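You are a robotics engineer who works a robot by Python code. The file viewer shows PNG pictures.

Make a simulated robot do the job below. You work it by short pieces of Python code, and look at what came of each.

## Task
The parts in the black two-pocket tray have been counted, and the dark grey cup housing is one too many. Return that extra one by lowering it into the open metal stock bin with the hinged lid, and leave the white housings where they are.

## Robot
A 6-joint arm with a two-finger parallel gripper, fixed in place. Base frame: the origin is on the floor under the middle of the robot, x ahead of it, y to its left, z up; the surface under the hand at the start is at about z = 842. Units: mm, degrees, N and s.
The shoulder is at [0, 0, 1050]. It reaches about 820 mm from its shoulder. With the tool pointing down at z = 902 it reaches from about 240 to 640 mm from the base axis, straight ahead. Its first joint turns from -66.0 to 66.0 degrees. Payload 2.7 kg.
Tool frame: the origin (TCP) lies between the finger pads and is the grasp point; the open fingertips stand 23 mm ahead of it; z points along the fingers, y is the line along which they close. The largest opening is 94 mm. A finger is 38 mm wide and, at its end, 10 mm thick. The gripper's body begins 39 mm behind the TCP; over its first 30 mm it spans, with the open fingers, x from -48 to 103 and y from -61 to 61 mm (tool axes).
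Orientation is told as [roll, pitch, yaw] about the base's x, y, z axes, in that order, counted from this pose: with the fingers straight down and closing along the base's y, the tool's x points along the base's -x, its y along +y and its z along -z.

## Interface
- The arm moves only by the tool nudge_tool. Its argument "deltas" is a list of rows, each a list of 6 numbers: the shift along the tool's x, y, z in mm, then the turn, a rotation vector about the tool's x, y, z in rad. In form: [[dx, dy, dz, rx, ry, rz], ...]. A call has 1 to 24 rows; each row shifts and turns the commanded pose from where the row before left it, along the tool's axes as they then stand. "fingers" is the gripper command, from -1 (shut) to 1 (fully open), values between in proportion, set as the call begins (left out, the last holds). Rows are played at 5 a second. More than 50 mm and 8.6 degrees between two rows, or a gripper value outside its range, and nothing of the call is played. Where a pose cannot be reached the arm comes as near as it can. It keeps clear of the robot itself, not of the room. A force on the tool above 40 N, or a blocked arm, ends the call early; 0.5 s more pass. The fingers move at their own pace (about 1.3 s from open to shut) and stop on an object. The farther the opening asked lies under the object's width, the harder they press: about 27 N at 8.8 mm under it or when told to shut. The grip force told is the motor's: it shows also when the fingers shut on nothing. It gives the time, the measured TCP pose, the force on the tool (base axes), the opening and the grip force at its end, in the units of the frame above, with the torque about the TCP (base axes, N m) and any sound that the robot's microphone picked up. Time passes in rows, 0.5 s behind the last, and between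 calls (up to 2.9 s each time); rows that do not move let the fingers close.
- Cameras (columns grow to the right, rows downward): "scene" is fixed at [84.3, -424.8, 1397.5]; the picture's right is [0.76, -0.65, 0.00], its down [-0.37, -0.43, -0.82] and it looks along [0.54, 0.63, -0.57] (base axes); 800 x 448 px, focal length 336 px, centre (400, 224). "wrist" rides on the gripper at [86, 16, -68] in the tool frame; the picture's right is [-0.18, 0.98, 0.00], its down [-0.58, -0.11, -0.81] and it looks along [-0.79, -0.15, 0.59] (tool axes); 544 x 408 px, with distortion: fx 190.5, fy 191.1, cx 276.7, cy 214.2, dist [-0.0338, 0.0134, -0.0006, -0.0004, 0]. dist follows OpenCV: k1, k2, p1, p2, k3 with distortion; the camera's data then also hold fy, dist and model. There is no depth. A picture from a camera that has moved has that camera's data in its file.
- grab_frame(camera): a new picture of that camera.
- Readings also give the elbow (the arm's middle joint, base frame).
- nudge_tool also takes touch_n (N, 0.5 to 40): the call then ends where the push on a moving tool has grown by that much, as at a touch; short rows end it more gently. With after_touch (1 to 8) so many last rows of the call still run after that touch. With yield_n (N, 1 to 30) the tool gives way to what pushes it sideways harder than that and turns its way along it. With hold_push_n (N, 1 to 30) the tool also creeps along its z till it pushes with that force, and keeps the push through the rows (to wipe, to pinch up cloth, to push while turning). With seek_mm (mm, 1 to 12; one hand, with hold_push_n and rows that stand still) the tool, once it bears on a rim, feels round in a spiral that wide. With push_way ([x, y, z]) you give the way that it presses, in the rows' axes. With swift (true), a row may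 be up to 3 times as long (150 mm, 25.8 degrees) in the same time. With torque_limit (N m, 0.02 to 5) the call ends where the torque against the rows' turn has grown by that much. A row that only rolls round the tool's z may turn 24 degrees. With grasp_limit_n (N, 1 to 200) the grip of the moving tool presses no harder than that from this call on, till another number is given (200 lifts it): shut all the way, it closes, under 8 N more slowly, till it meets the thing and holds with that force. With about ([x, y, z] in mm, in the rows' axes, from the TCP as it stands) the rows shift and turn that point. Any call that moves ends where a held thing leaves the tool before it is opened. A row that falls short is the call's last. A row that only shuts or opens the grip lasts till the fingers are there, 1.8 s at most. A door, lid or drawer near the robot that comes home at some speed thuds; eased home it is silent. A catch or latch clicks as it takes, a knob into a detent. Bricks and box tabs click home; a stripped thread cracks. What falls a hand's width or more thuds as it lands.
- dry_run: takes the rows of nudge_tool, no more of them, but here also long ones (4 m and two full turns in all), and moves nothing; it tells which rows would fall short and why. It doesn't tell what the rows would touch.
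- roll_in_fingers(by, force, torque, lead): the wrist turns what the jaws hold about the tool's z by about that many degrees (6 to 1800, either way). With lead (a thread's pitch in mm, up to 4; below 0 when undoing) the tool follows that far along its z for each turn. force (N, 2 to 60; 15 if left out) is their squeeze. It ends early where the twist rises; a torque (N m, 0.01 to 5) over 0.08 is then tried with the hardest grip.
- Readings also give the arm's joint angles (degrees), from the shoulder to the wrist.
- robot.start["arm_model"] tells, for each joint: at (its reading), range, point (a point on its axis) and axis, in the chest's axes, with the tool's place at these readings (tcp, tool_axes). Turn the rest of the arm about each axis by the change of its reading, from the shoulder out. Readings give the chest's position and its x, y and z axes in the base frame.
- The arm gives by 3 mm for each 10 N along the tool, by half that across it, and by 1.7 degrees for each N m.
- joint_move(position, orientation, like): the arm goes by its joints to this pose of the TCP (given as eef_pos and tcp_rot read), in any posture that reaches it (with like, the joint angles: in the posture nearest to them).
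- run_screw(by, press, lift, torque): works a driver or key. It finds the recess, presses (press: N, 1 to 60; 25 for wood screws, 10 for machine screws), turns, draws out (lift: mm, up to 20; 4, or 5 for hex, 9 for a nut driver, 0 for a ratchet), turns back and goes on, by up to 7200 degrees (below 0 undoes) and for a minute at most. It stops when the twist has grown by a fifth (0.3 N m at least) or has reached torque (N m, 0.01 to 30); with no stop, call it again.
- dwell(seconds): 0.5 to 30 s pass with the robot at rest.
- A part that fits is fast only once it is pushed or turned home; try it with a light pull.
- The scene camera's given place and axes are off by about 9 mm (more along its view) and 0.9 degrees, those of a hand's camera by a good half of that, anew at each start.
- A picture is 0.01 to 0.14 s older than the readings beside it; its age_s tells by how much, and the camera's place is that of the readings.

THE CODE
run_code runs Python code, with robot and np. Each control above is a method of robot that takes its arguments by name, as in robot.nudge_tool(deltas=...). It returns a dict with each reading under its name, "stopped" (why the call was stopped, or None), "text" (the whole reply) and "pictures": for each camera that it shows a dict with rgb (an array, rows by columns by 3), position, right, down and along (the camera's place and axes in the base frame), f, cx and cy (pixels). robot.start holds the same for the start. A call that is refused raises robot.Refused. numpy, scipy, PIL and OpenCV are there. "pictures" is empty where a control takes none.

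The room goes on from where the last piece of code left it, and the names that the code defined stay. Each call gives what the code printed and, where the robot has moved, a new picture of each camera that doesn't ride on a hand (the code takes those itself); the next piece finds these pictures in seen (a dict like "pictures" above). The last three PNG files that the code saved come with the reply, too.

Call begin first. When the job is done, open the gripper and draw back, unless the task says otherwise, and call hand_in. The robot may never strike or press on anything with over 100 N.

Request:
begin()

```text
The code runs in /workdir/runs/start0.
time: 0.0
eef_pos: [464.8, -10.6, 1115.9]
tcp_rot: [0.0, 0.0, -0.1]
wrist_force: [-0.1, -0.2, 1.0]
wrist_torque: [0.04, -0.02, 0.02]
gripper_width: 93.8
grip_force: 0.0
joint angles: [-4.8, 21.5, 0.0, 82.2, 0.0, 76.3, 4.8]
elbow: [143.3, 14.4, 1337.7]
chest position: [0.5, 0.6, 1049.3]
chest axes: [[1.0, 0.0, 0.0], [0.0, 1.0, 0.0], [0.0, 0.0, 1.0]]
at 0 s; pictures: scene
```

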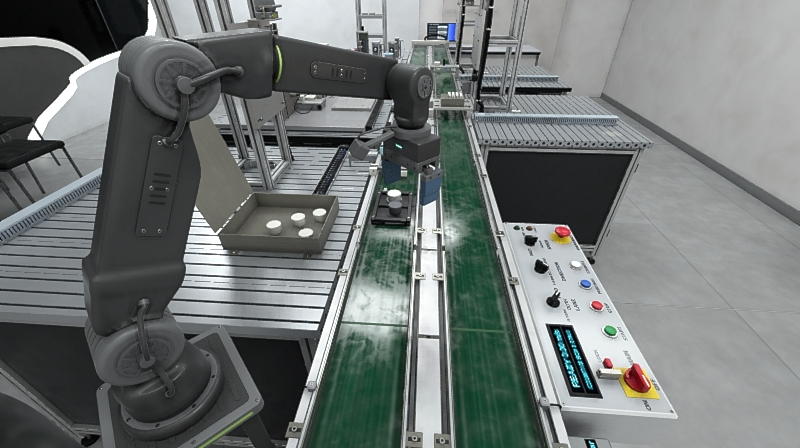

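```python
from PIL import Image
import cv2, json
print(robot.start.keys())
print(robot.start['arm_model'])
s=robot.grab_frame(camera='scene'); w=robot.grab_frame(camera='wrist')
print(s['text']); print(w['text'])
ps=s['pictures']['scene']; pw=w['pictures']['wrist']
print({k:v for k,v in pw.items() if k!='rgb'})
print({k:v for k,v in ps.items() if k!='rgb'})
Image.fromarray(ps['rgb']).crop((180,110,480,280)).resize((1500,850),Image.LANCZOS).save('s.png')
Image.fromarray(pw['rgb']).resize((1088,816),Image.LANCZOS).save('w.png')
```

```text
dict_keys(['stopped', 'text', 'time', 'eef_pos', 'tcp_rot', 'wrist_force', 'wrist_torque', 'gripper_width', 'grip_force', 'joint angles', 'elbow', 'chest position', 'chest axes', 'pictures', 'arm_model'])
{'at': [-4.81, 21.54, 0.0, 82.19, 0.01, 76.27, 4.8], 'range': [[-64.0, 64.0], [-84.0, 118.0], [0.0, 0.0], [2.0, 147.0], [-164.0, 164.0], [-115.0, 115.0], [-172.0, 172.0]], 'point': [[0.0, 0.0, -117.0], [0.0, 0.0, 0.0], [35.1, 3.0, 89.3], [143.3, 12.1, 287.3], [249.1, 21.0, 290.4], [463.8, -9.7, 238.7], [463.8, -9.7, 173.7]], 'axis': [[0.0, 0.0, -1.0], [-0.0839, 0.9965, 0.0], [0.0, 0.0, 0.0], [-0.0839, 0.9965, 0.0], [0.968, 0.0815, -0.2374], [-0.0839, 0.9965, 0.0002], [0.0, 0.0002, -1.0]], 'slides': [False, False, False, False, False, False, False], 'tcp': [463.8, -9.7, 66.7], 'tool_axes': [[-1.0, -0.0003, 0.0], [-0.0003, 1.0, 0.0002], [0.0, 0.0002, -1.0]]}
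taken
taken
{'position': array([ 378.3,    6.7, 1185.1]), 'right': array([0.1835, 0.9831, 0.    ]), 'down': array([ 0.5817, -0.1086,  0.8062]), 'along': array([ 0.7925, -0.1479, -0.5917]), 'f': 190.5, 'cx': 276.7, 'cy': 214.2, 'fy': 191.1, 'dist': array([-0.0338,  0.0134, -0.0006, -0.0004,  0.    ]), 'model': 'radial', 'age_s': 0.044}
{'position': array([  84.3, -424.8, 1397.5]), 'right': array([ 0.7601, -0.6498,  0.    ]), 'down': array([-0.3672, -0.4295, -0.825 ]), 'along': array([ 0.5361,  0.6271, -0.5651]), 'f': 336.2, 'cx': 400.0, 'cy': 224.0, 'age_s': 0.028}
at 0 s; pictures: s.png, w.png
```

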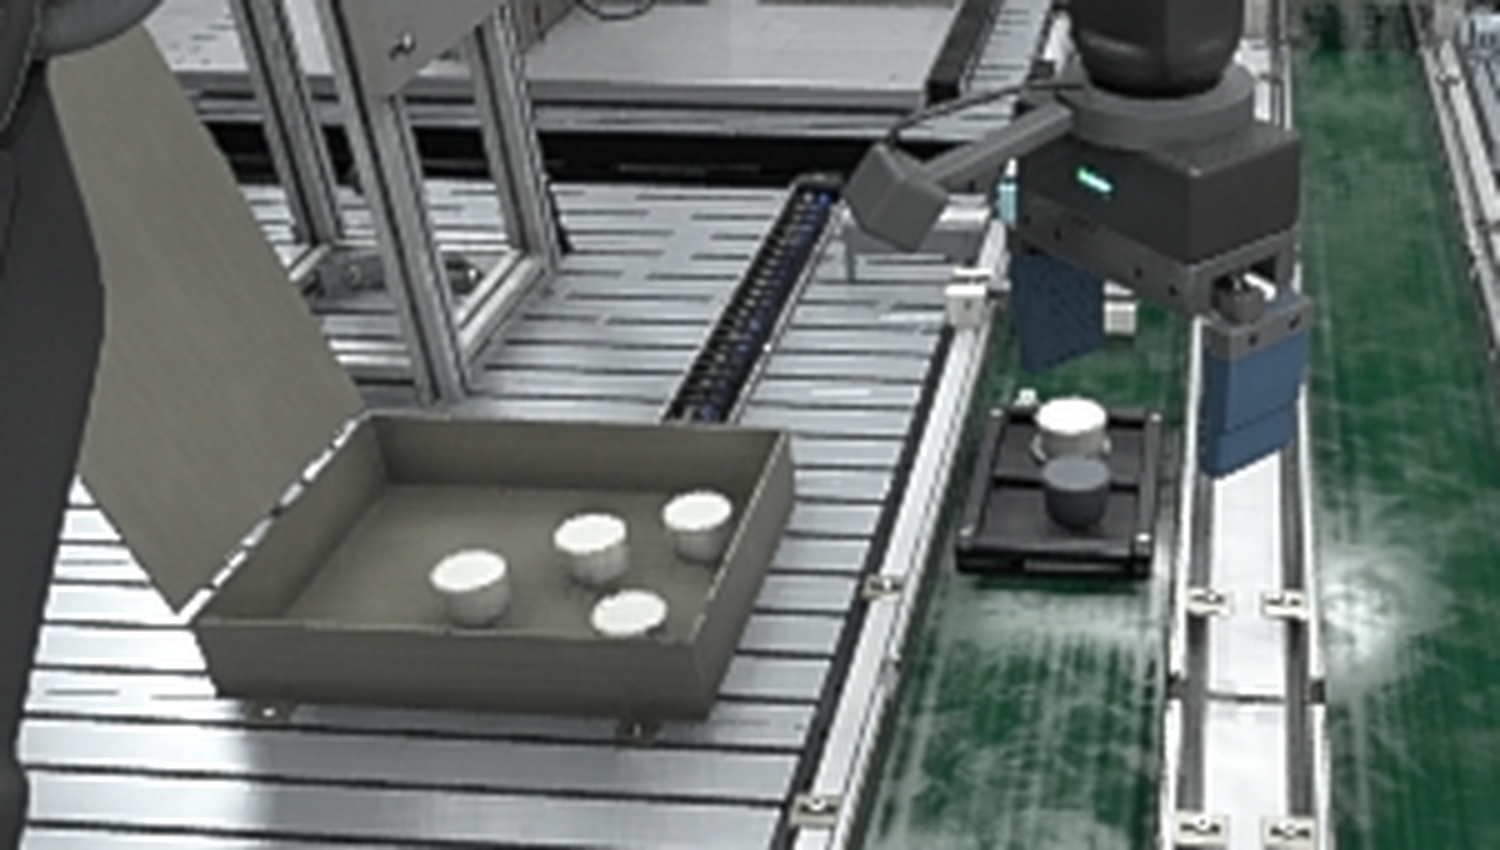

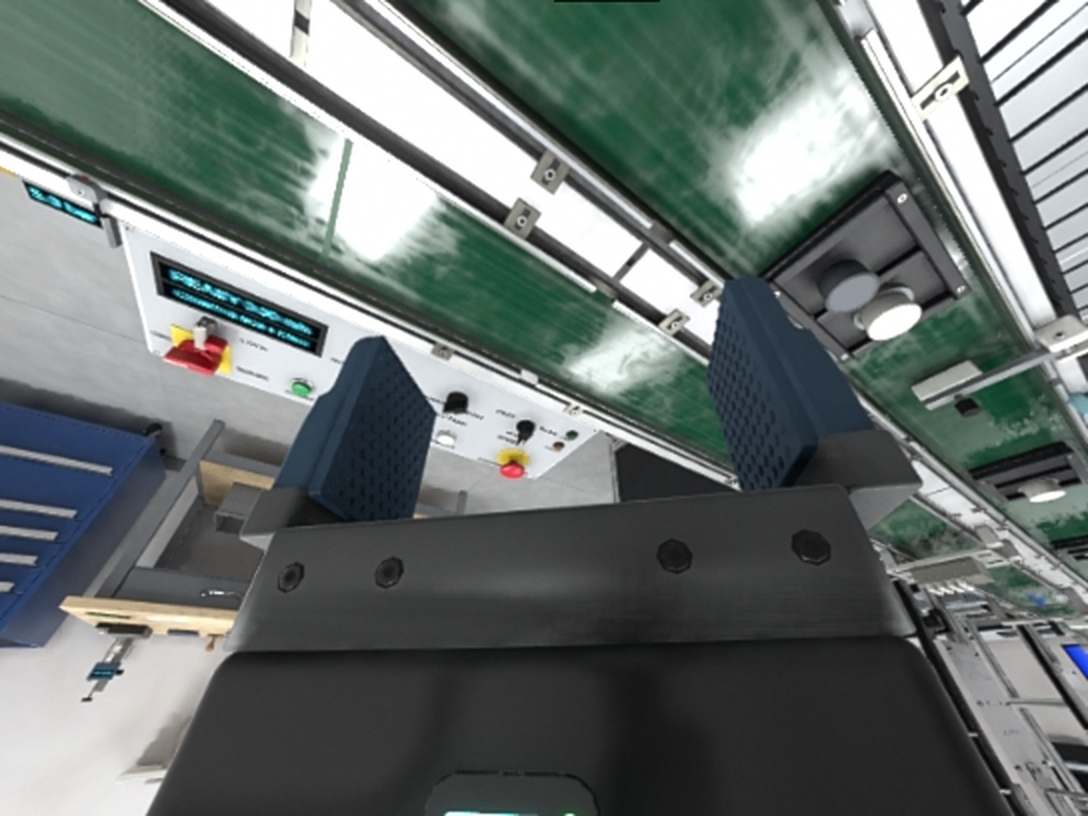

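```python
from scipy.spatial.transform import Rotation as Rot
def ray(p,u,v):
    if 'dist' in p:
        K=np.array([[p['f'],0,p['cx']],[0,p['fy'],p['cy']],[0,0,1]])
        x,y=cv2.undistortPoints(np.array([[[u,v]]],float),K,np.array(p['dist']))[0,0]
    else:
        x=(u-p['cx'])/p['f']; y=(v-p['cy'])/p['f']
    d=x*np.array(p['right'])+y*np.array(p['down'])+np.array(p['along'])
    return np.array(p['position'],float),d/np.linalg.norm(d)
def onz(p,u,v,z):
    o,d=ray(p,u,v); return o+d*(z-o[2])/d[2]
def tri(obs):
    A=np.zeros((3,3));b=np.zeros(3);rs=[]
    for p,u,v in obs:
        o,d=ray(p,u,v);M=np.eye(3)-np.outer(d,d);A+=M;b+=M@o;rs.append((o,M))
    X=np.linalg.solve(A,b)
    return X.round(1),[round(float(np.linalg.norm(M@(X-o))),1) for o,M in rs]
def proj(p,X):
    X=np.atleast_2d(X)-np.array(p['position'])
    c=np.stack([X@p['right'],X@p['down'],X@p['along']],1)
    if 'dist' in p:
        K=np.array([[p['f'],0,p['cx']],[0,p['fy'],p['cy']],[0,0,1]])
        return cv2.projectPoints(c,np.zeros(3),np.zeros(3),K,np.array(p['dist']))[0][:,0]
    return np.stack([p['cx']+p['f']*c[:,0]/c[:,2],p['cy']+p['f']*c[:,1]/c[:,2]],1)
print('grey',tri([(ps,395.4,205.6),(pw,426.5,146.5)]))
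print('white',tri([(ps,394.4,193.4),(pw,447,161)]))
print('tray corner',tri([(ps,180+968/5,110+533/5),(pw,451,99)]))
for z in (842,860,900):
  print(z)
  for n,(u,v) in dict(c1=(195,622),c2=(695,640),c3=(785,430),c4=(368,413),w1=(470,570),w2=(590,535),w3=(698,510),w4=(630,612),foot=(270,712),foot2=(637,728)).items():
    print(n,onz(ps,180+u/5,110+v/5,z).round(0))
```

```text
grey (array([647.9, 256.9, 860. ]), [0.5, 0.5])
white (array([690. , 312.1, 864. ]), [0.4, 0.4])
tray corner (array([566.1, 262.7, 851.5]), [2.2, 2.2])
842
c1 [193. 482. 842.]
c2 [397. 285. 842.]
c3 [559. 453. 842.]
c4 [357. 657. 842.]
w1 [331. 431. 842.]
w2 [402. 420. 842.]
w3 [465. 403. 842.]
w4 [382. 332. 842.]
foot [198. 373. 842.]
foot2 [337. 237. 842.]
860
c1 [189. 452. 860.]
c2 [387. 262. 860.]
c3 [544. 425. 860.]
c4 [348. 622. 860.]
w1 [323. 403. 860.]
w2 [391. 393. 860.]
w3 [453. 376. 860.]
w4 [373. 308. 860.]
foot [194. 347. 860.]
foot2 [329. 216. 860.]
900
c1 [182. 387. 900.]
c2 [365. 211. 900.]
c3 [509. 362. 900.]
c4 [328. 544. 900.]
w1 [305. 342. 900.]
w2 [369. 332. 900.]
w3 [426. 316. 900.]
w4 [351. 253. 900.]
foot [186. 290. 900.]
foot2 [311. 168. 900.]
at 0 s; pictures: none, as the robot has not moved
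```

```python
R0=np.diag([-1.,1,-1])
def Rof(rpy): return Rot.from_euler('xyz',rpy,degrees=True).as_matrix()@R0
def rpyof(R): return Rot.from_matrix(R@R0.T).as_euler('xyz',degrees=True)
last=robot.start
def pose(): return np.array(last['eef_pos'],float),Rof(last['tcp_rot'])
def rows_to(P,R,step=25,ang=5,frm=None):
    p0,Ra=frm if frm is not None else pose()
    P=np.array(P,float)
    rv=Rot.from_matrix(Ra.T@R).as_rotvec()
    n=max(1,int(np.ceil(max(np.linalg.norm(P-p0)/step,np.degrees(np.linalg.norm(rv))/ang))))
    rows=[];Rc=Ra.copy()
    for i in range(n):
        d=Rc.T@((P-p0)/n)
        rows.append([*map(float,d),*map(float,rv/n)])
        Rc=Rc@Rot.from_rotvec(rv/n).as_matrix()
    return rows
def rep(r):
    print({k:r.get(k) for k in ['stopped','time','eef_pos','tcp_rot','wrist_force','wrist_torque','gripper_width','grip_force','joint angles']})
def go(P,R,step=25,ang=5,quiet=False,**kw):
    global last
    rows=rows_to(P,R,step,ang)
    for i in range(0,len(rows),24):
        last=robot.nudge_tool(deltas=rows[i:i+24],**kw)
        if last['stopped']: print('STOP',last['text']); break
    if not quiet: rep(last)
    return last
def snap(cam='wrist',name=None,sc=2):
    p=robot.grab_frame(camera=cam)['pictures'][cam]
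    if name:
        h,w_=p['rgb'].shape[:2]
        Image.fromarray(p['rgb']).resize((w_*sc,h*sc),Image.LANCZOS).save(name)
    return p
def crop(p,box,sc,name):
    im=Image.fromarray(p['rgb']).crop(box); im.resize((im.width*sc,im.height*sc),Image.BICUBIC).save(name)
print(robot.dry_run(deltas=rows_to([510,200,1070],Rof([0,0,25])))['text'])
r=go([510,200,1070],Rof([0,0,25]))
print(r['text'])
w1=snap('wrist','w1.png')
```

```text
every row is in reach
{'stopped': None, 'time': 2.4, 'eef_pos': [507.7, 199.9, 1069.9], 'tcp_rot': [-0.1, 0.1, 25.2], 'wrist_force': [1.0, -0.2, -0.3], 'wrist_torque': [0.0, 0.03, 0.02], 'gripper_width': 93.8, 'grip_force': 0.0, 'joint angles': [-26.7, 39.7, 0.0, 61.8, -0.1, 78.7, 1.4]}
time: 2.4
eef_pos: [507.7, 199.9, 1069.9]
tcp_rot: [-0.1, 0.1, 25.2]
wrist_force: [1.0, -0.2, -0.3]
wrist_torque: [0.0, 0.03, 0.02]
gripper_width: 93.8
grip_force: 0.0
joint angles: [-26.7, 39.7, 0.0, 61.8, -0.1, 78.7, 1.4]
elbow: [200.0, 103.4, 1278.0]
joints allow a turn about the tool's z of: [170.0, -170.0]
chest position: [0.5, 0.6, 1049.3]
chest axes: [[1.0, 0.0, 0.0], [0.0, 1.0, 0.0], [0.0, 0.0, 1.0]]
at 2 s; pictures: scene, w1.png
```

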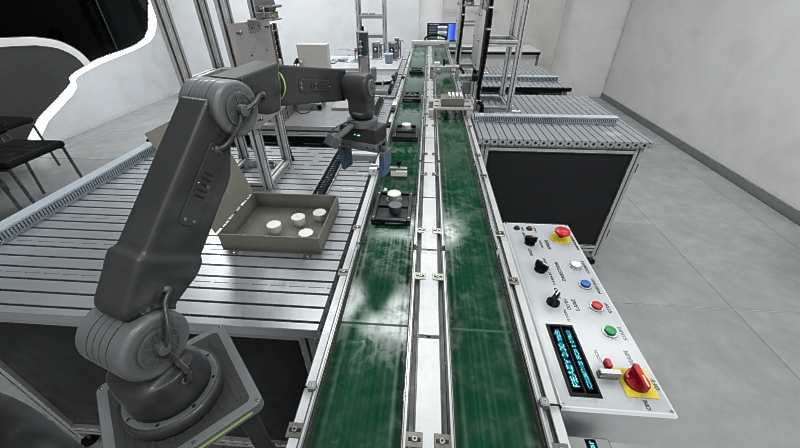

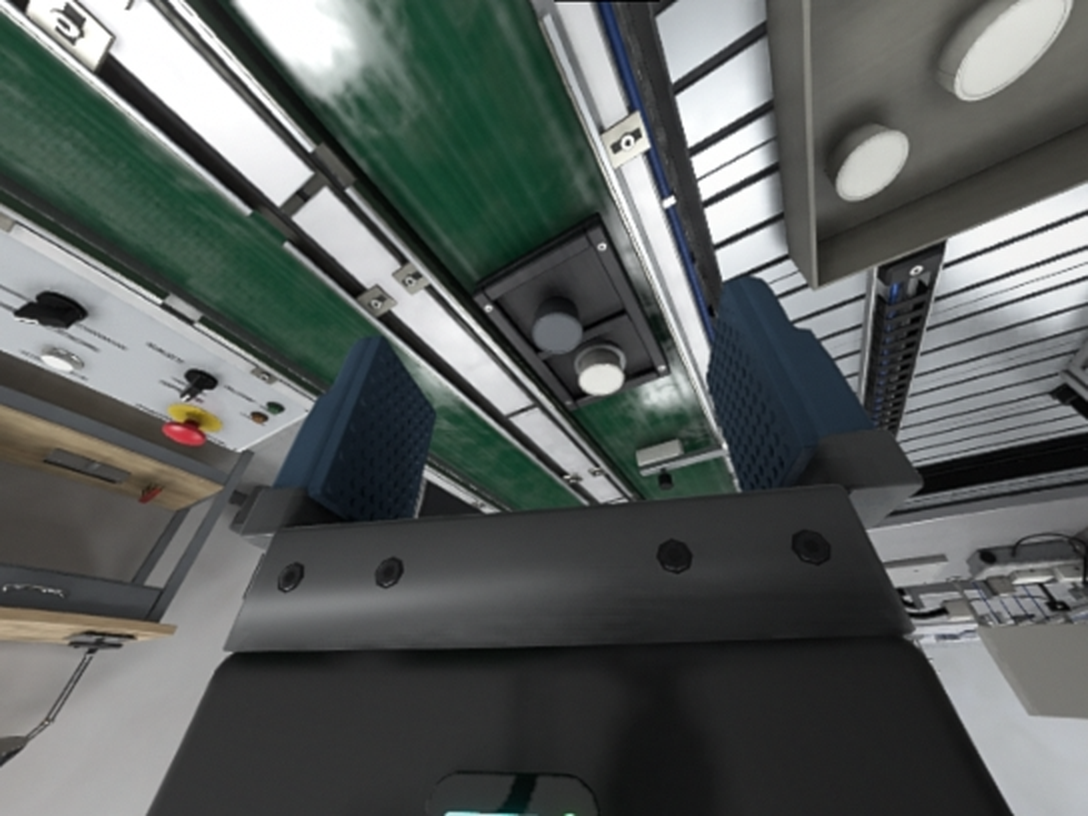

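```python
print('grey',tri([(ps,395.4,205.6),(pw,426.5,146.5),(w1,278.5,166)]))
print('grey',tri([(pw,426.5,146.5),(w1,278.5,166)]))
print('white',tri([(ps,394.4,193.4),(pw,447,161),(w1,300.5,189)]))
s1=snap('scene')
print(robot.dry_run(deltas=rows_to([570,225,980],Rof([0,0,25])))['text'])
r=go([570,225,980],Rof([0,0,25]))
w2=snap('wrist','w2.png')
crop(w2,(190,70,390,250),6,'w2c.png')
```

```text
grey (array([630.4, 237.7, 878.4]), [2.6, 4.0, 1.6])
grey (array([621.7, 233.8, 889.7]), [0.8, 0.8])
white (array([672.2, 292.4, 880.4]), [1.9, 3.0, 1.4])
every row is in reach
{'stopped': None, 'time': 3.7, 'eef_pos': [570.0, 226.0, 981.1], 'tcp_rot': [0.2, -0.1, 25.1], 'wrist_force': [-0.6, 0.0, 0.5], 'wrist_torque': [0.0, 0.02, -0.03], 'gripper_width': 93.8, 'grip_force': 0.0, 'joint angles': [-26.1, 60.5, 0.0, 39.8, 0.2, 79.6, 0.9]}
at 4 s; pictures: scene, w2.png, w2c.png
```

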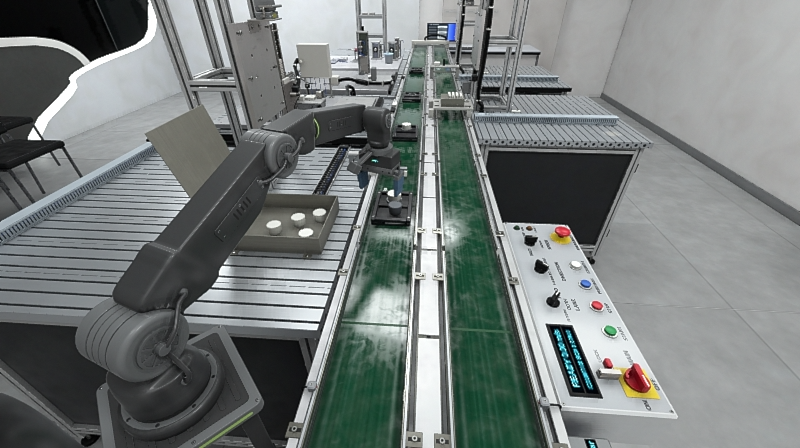

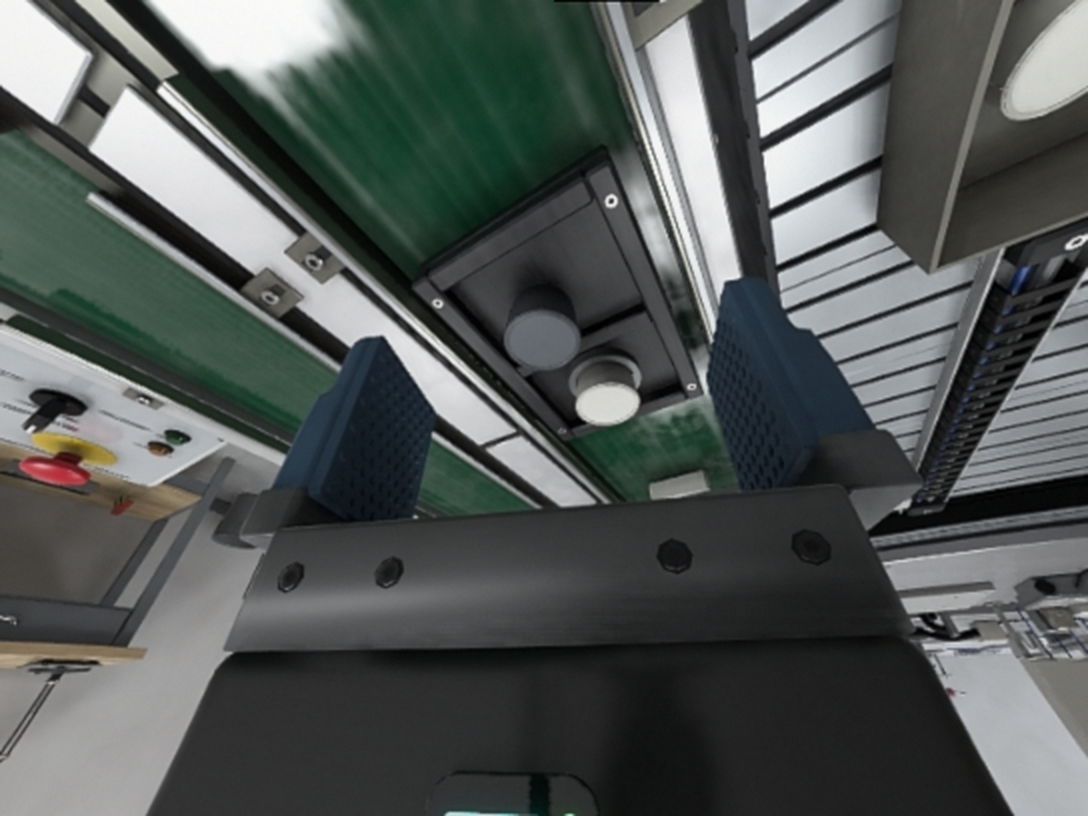

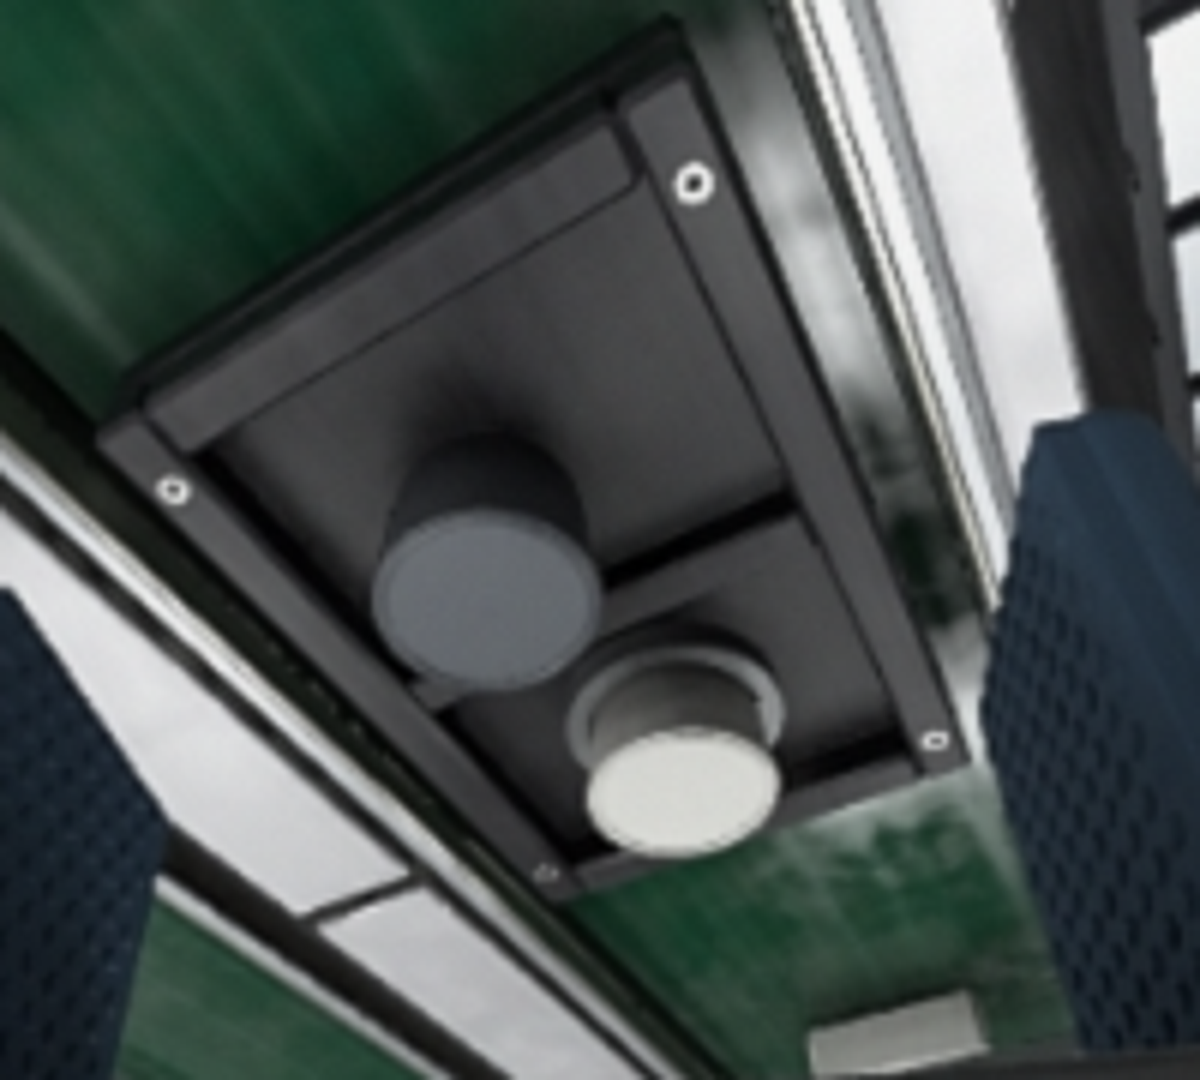

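```python
print('grey',tri([(pw,426.5,146.5),(w1,278.5,166),(w2,190+488/6-.5,70+600/6-.5)]))
r=go([600,170,985],Rof([0,0,70]))
w3=snap('wrist','w3.png')
r=go([560,270,990],Rof([0,0,-20]))
w4=snap('wrist','w4.png')
r=go([400,300,1060],Rof([0,0,20]))
r=go([330,330,1060],Rof([0,10,60]))
w5=snap('wrist','w5.png')
```

```text
grey (array([621.4, 233.8, 889.1]), [1.4, 0.2, 1.2])
{'stopped': None, 'time': 6.1, 'eef_pos': [600.9, 170.1, 984.5], 'tcp_rot': [-0.1, -0.2, 69.7], 'wrist_force': [-0.5, -0.2, 0.4], 'wrist_torque': [0.02, -0.01, 0.0], 'gripper_width': 93.8, 'grip_force': 0.0, 'joint angles': [-20.3, 64.4, 0.0, 31.8, 0.1, 83.7, -49.4]}
{'stopped': None, 'time': 10.1, 'eef_pos': [559.7, 270.7, 990.6], 'tcp_rot': [-0.4, -0.1, -20.0], 'wrist_force': [-0.6, 0.3, 0.1], 'wrist_torque': [0.02, 0.01, 0.01], 'gripper_width': 93.8, 'grip_force': 0.0, 'joint angles': [-30.4, 63.4, 0.0, 32.7, -0.3, 84.0, 50.4]}
{'stopped': None, 'time': 12.3, 'eef_pos': [400.5, 297.3, 1059.5], 'tcp_rot': [0.3, -0.3, 20.4], 'wrist_force': [-0.7, 0.2, -0.8], 'wrist_torque': [0.01, 0.02, -0.02], 'gripper_width': 93.8, 'grip_force': 0.0, 'joint angles': [-42.3, 29.9, 0.0, 79.8, 0.2, 69.9, 21.9]}
{'stopped': None, 'time': 14.6, 'eef_pos': [330.1, 330.2, 1060.6], 'tcp_rot': [0.2, 10.3, 59.6], 'wrist_force': [0.2, -0.1, 0.3], 'wrist_torque': [0.0, -0.03, 0.03], 'gripper_width': 93.8, 'grip_force': 0.0, 'joint angles': [-51.6, 30.0, 0.0, 80.2, -1.3, 80.0, -7.7]}
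at 15 s; pictures: scene, w3.png, w4.png, w5.png
```

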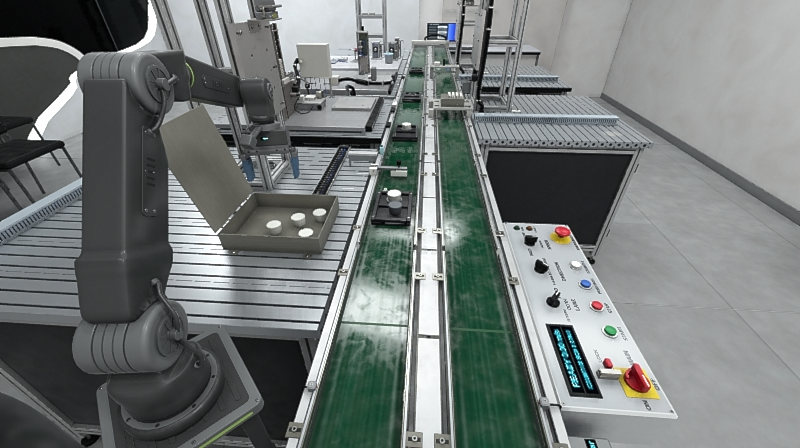

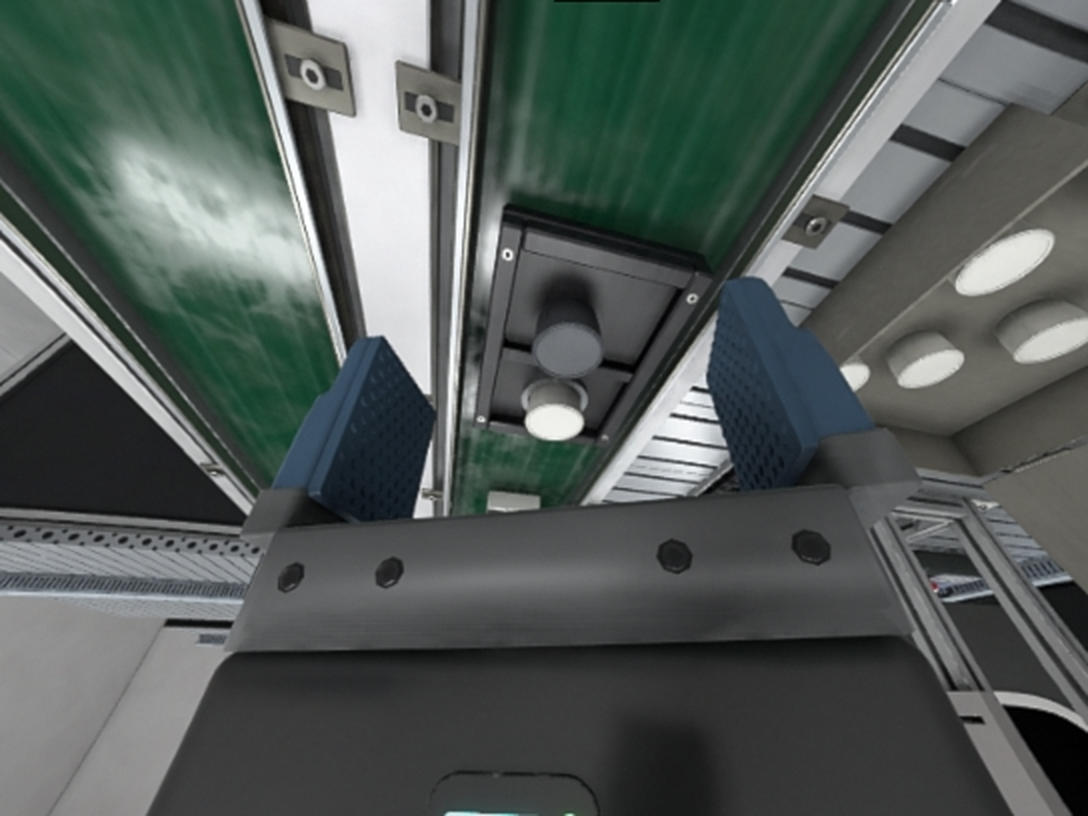

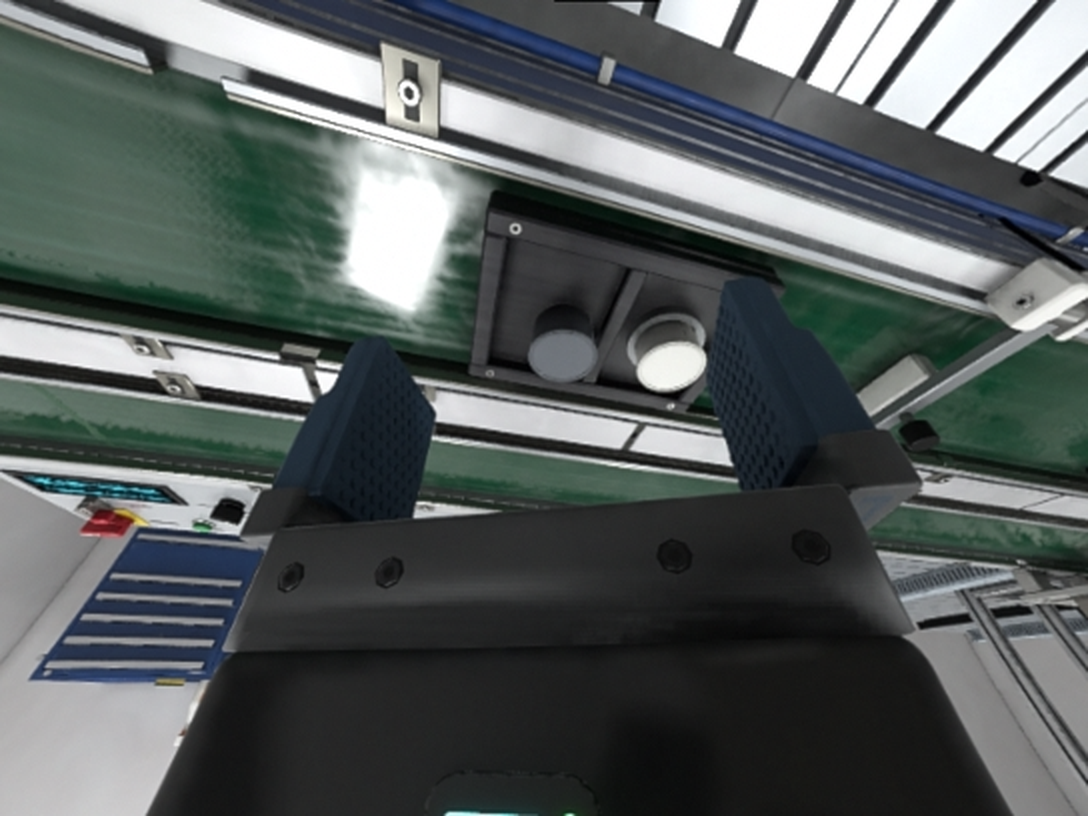

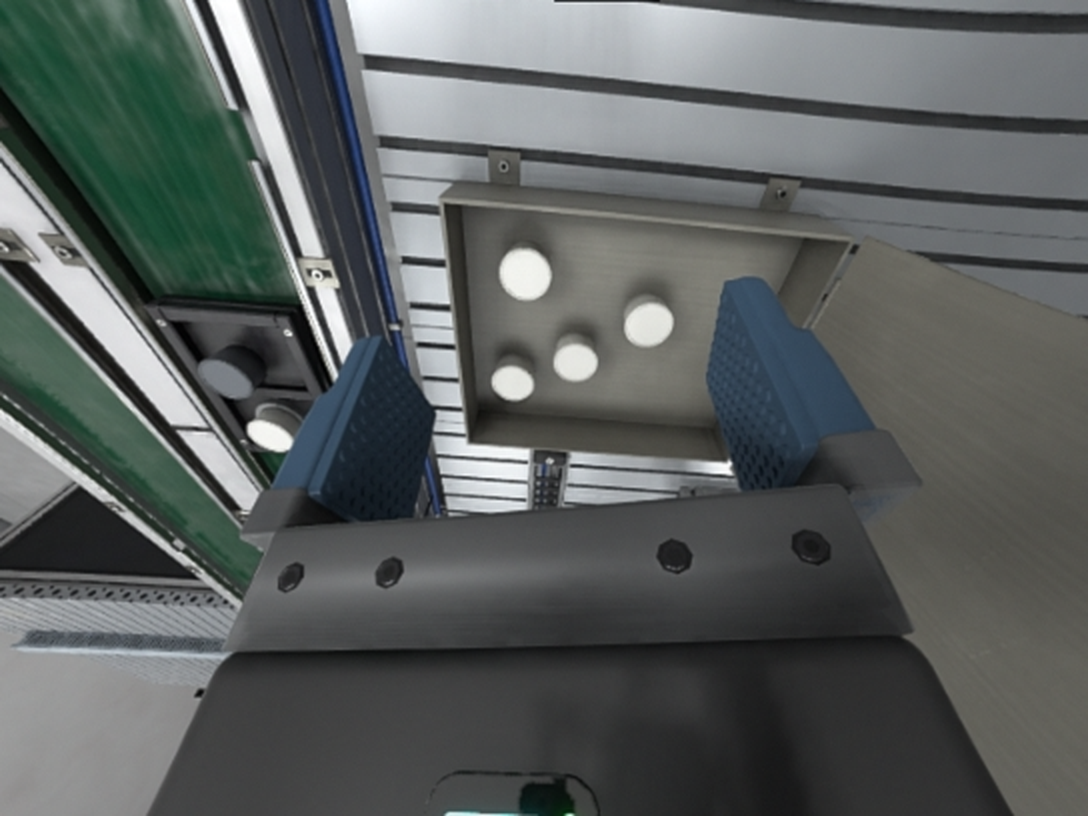

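```python
s5=snap('scene')
r=go([400,330,1040],Rof([0,10,130]))
w6=snap('wrist','w6.png')
crop(w5,(200,60,460,250),5,'w5c.png')
crop(s5,(130,90,430,270),5,'s5c.png')
```

```text
{'stopped': None, 'time': 18.0, 'eef_pos': [400.7, 330.7, 1039.9], 'tcp_rot': [-0.2, 9.7, 130.1], 'wrist_force': [0.5, -0.5, 0.4], 'wrist_torque': [0.02, 0.01, -0.02], 'gripper_width': 93.8, 'grip_force': 0.0, 'joint angles': [-48.2, 34.9, 0.0, 77.4, -10.3, 69.1, -78.2]}
at 18 s; pictures: scene, w6.png, w5c.png, s5c.png
```

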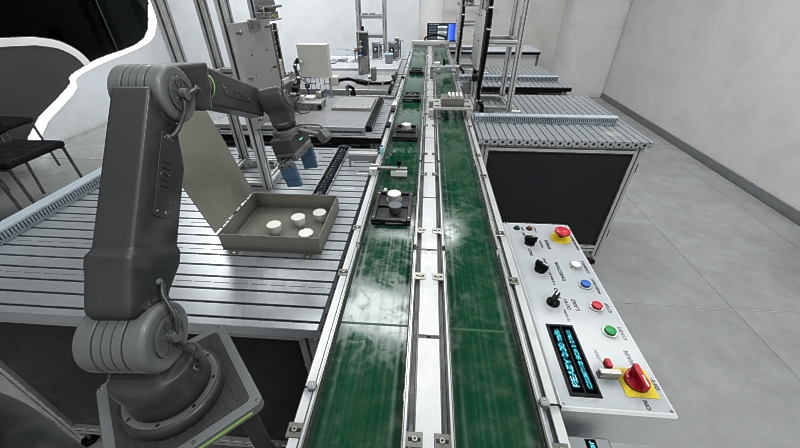

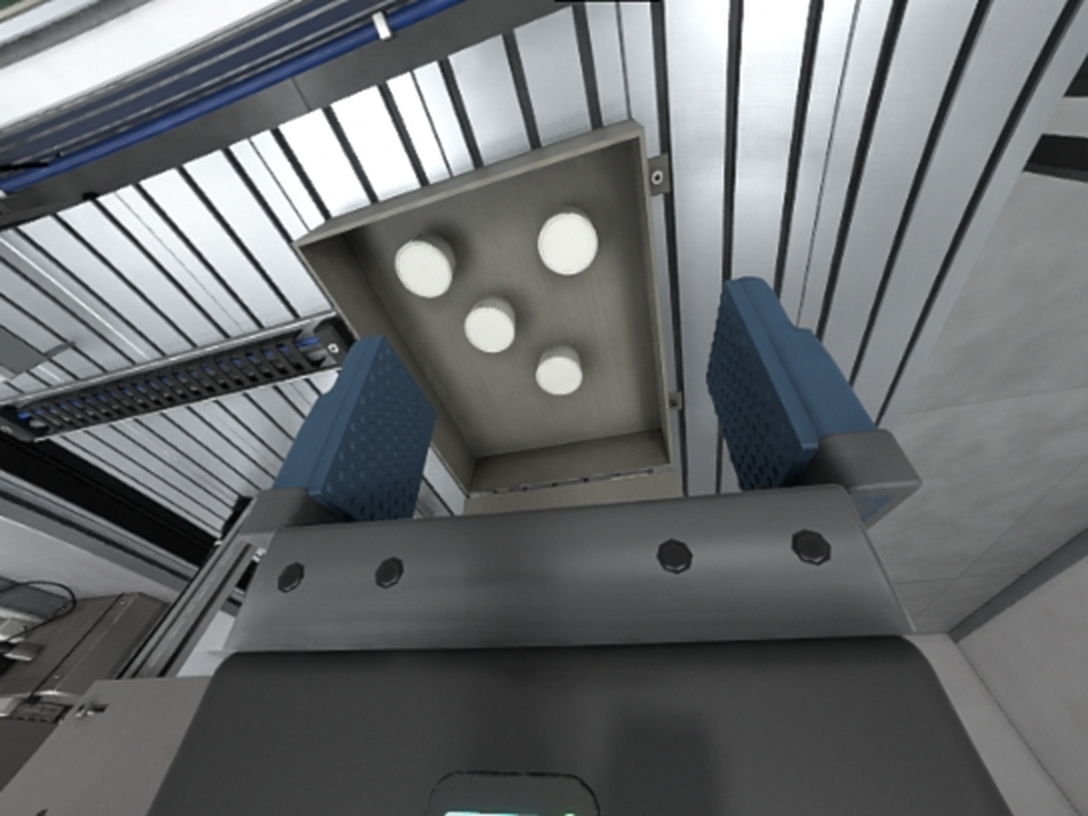

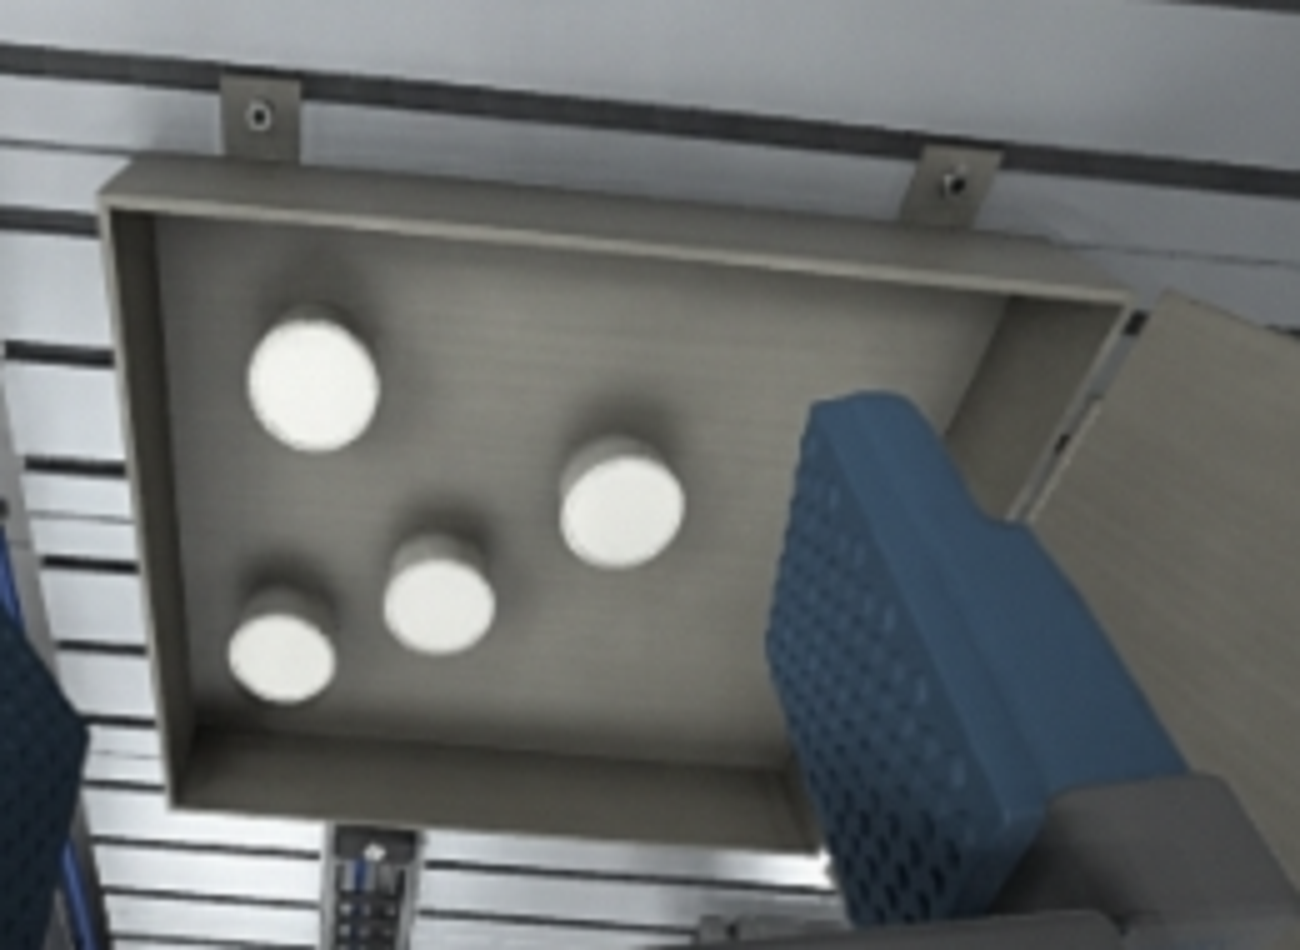

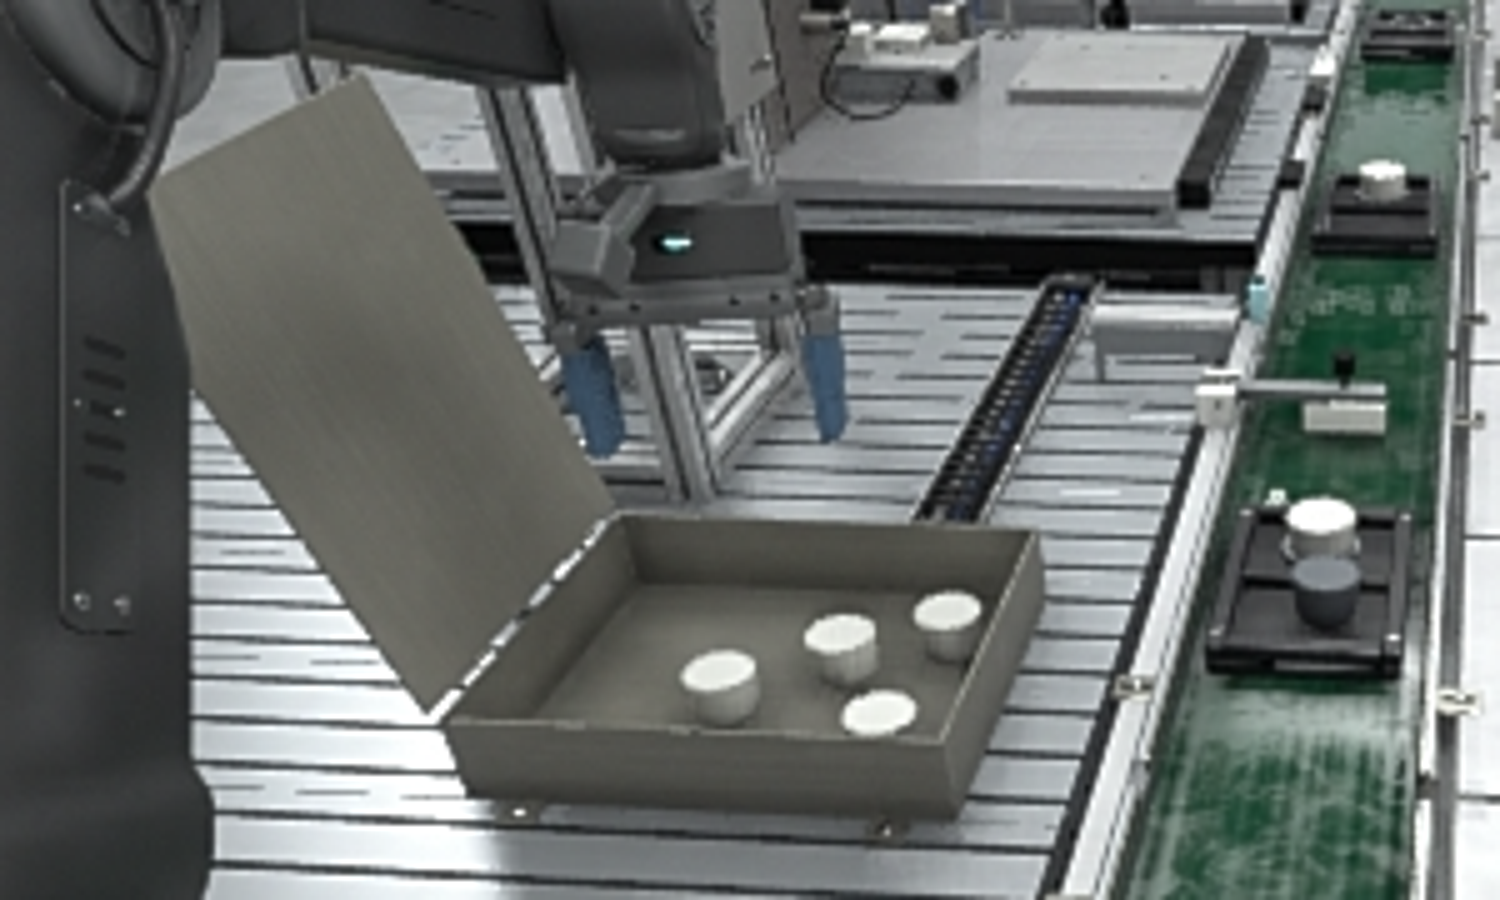

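```python
from scipy.optimize import least_squares
V=dict(pw=pw,w1=w1,w2=w2,w3=w3,w4=w4,w5=w5,w6=w6,s5=s5)
O={
'A':dict(pw=(902,198),w1=(602,246),w2=(611,201),w3=(692,298),w4=(515,229),w5=(288,332)),
'B':dict(w1=(489,308),w2=(438,303),w3=(507,255),w4=(490,373),w5=(162,323)),
'C':dict(pw=(960,290),w1=(662,368),w2=(692,387),w3=(604,437)),
'D':dict(w2=(562,431),w3=(481,419),w4=(671,406)),
'grey':dict(pw=(853,293),w1=(557,332),w2=(542.7,340),w3=(568,349),w4=(563,355),w5=(227,378),s5=(1327,577)),
'white':dict(pw=(894,322),w1=(601,378),w2=(608,404),w3=(554,422),w4=(671,366),s5=(1321,516)),
'c2':dict(w5=(440,198),w6=(644,127),s5=(946,742)),
'c3':dict(w5=(468,443),w6=(293,243),w1=(815,289),w2=(929,273),s5=(1037,531)),
'c1':dict(w5=(854,238),w6=(669,462),s5=(441,720)),
'c4':dict(w5=(727,461),w6=(468,496),s5=(617,513)),
'fr':dict(w5=(503,166),w6=(657,177),s5=(885,830)),
'fl':dict(w5=(782,193),w6=(676,400),s5=(518,812)),
'wa':dict(w5=(525,274),w6=(568,243),s5=(879,711),w3=(1004,262)),
'wb':dict(w5=(513,383),w6=(424,268),s5=(947,610),w1=(872,165)),
'wc':dict(w5=(576,362),w6=(489,326),s5=(840,634),w3=(930,367)),
'wd':dict(w5=(649,324),w6=(559,375),s5=(719,670)),
'c4f':dict(w5=(716,428),w6=(477,458),s5=(637,582)),
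'c1f':dict(w5=(803,239),w6=(660,428)),
'c3f':dict(w5=(479,411),w6=(345,233)),
'clamp':dict(pw=(943,92),w1=(627,142),w3=(815,226),w4=(409,92),w5=(317,274),s5=(1133,686)),
}
def uv(k,q): return (130+q[0]/5,90+q[1]/5) if k=='s5' else (q[0]/2,q[1]/2)
def corr(p,c):
    M=np.stack([p['right'],p['down'],p['along']],1)
    M2=M@Rot.from_rotvec(c[3:]).as_matrix()
    q=dict(p);q['position']=np.array(p['position'])+M@c[:3];q['right'],q['down'],q['along']=M2.T
    return q
def BA():
    names=list(O)
    X0=np.array([tri([(V[k],*uv(k,q)) for k,q in O[n].items()])[0] for n in names])
    def res(x):
        cw,cs=x[:6],x[6:12];X=x[12:].reshape(-1,3)
        VV={k:corr(p,cw if 'dist' in p else cs) for k,p in V.items()}
        out=[cw[:3]/3,cw[3:]/0.006,cs[:3]/7,cs[3:]/0.01]
        for n,Xi in zip(names,X):
            for k,q in O[n].items(): out.append((proj(VV[k],Xi)[0]-uv(k,q))/0.7)
        return np.concatenate(out)
    sol=least_squares(res,np.r_[np.zeros(12),X0.ravel()],loss='soft_l1',x_scale='jac')
    x=sol.x
    print('cw',x[:3].round(1),np.degrees(x[3:6]).round(2),'cs',x[6:9].round(1),np.degrees(x[9:12]).round(2),'rms',np.sqrt(np.mean(sol.fun**2))*.7)
    P={n:Xi for n,Xi in zip(names,x[12:].reshape(-1,3))}
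    for n,a in zip(names,X0): print(n,P[n].round(1),a)
    return x[:6],x[6:12],P
cw,cs,P=BA()
crop(w3,(230,100,370,240),7,'a.png');crop(w4,(230,90,400,220),7,'b.png')
```

```text
cw [-0.8 -2.3  8.8] [ 0.37  0.07 -0.13] cs [-0.3 -2.6 -7.3] [-0.31 -0.03 -0.03] rms 0.45764934581634925
A [557.4 249.2 861.1] [554.5 249.4 867.6]
B [631.8 176.4 860.3] [630.4 175.2 865.3]
C [658.4 350.4 858.5] [657.5 352.6 864.1]
D [730.4 275.5 859.9] [733.1 277.  863.2]
grey [629.4 235.5 876. ] [628.3 235.4 881.2]
white [670.9 290.1 876.7] [671.9 292.3 880.5]
c2 [385.4 270.2 852.5] [386.3 267.4 855.1]
c3 [550.3 437.2 848.5] [548.2 434.6 856.9]
c1 [184.2 473.3 847.5] [185.9 470.2 855.6]
c4 [346.1 631.1 854.3] [346.9 633.1 859.2]
fr [350.9 286.8 800.4] [351.  284.6 803. ]
fl [200.6 435.  798.2] [201.3 432.  805.7]
wa [385.  348.6 827.7] [384.5 346.1 834.7]
wb [469.2 419.1 828.1] [469.2 419.  833.2]
wc [406.4 440.5 825.8] [406.  438.3 833.1]
wd [332.1 451.1 827. ] [332.6 450.9 831.3]
c4f [345.4 634.3 797.7] [346.7 635.4 802.9]
c1f [206.5 460.9 828.9] [202.  463.  827.1]
c3f [528.1 426.2 822.1] [530.6 426.7 825.3]
clamp [494.1 242.2 857. ] [491.7 242.  861.9]
at 18 s; pictures: a.png, b.png
```

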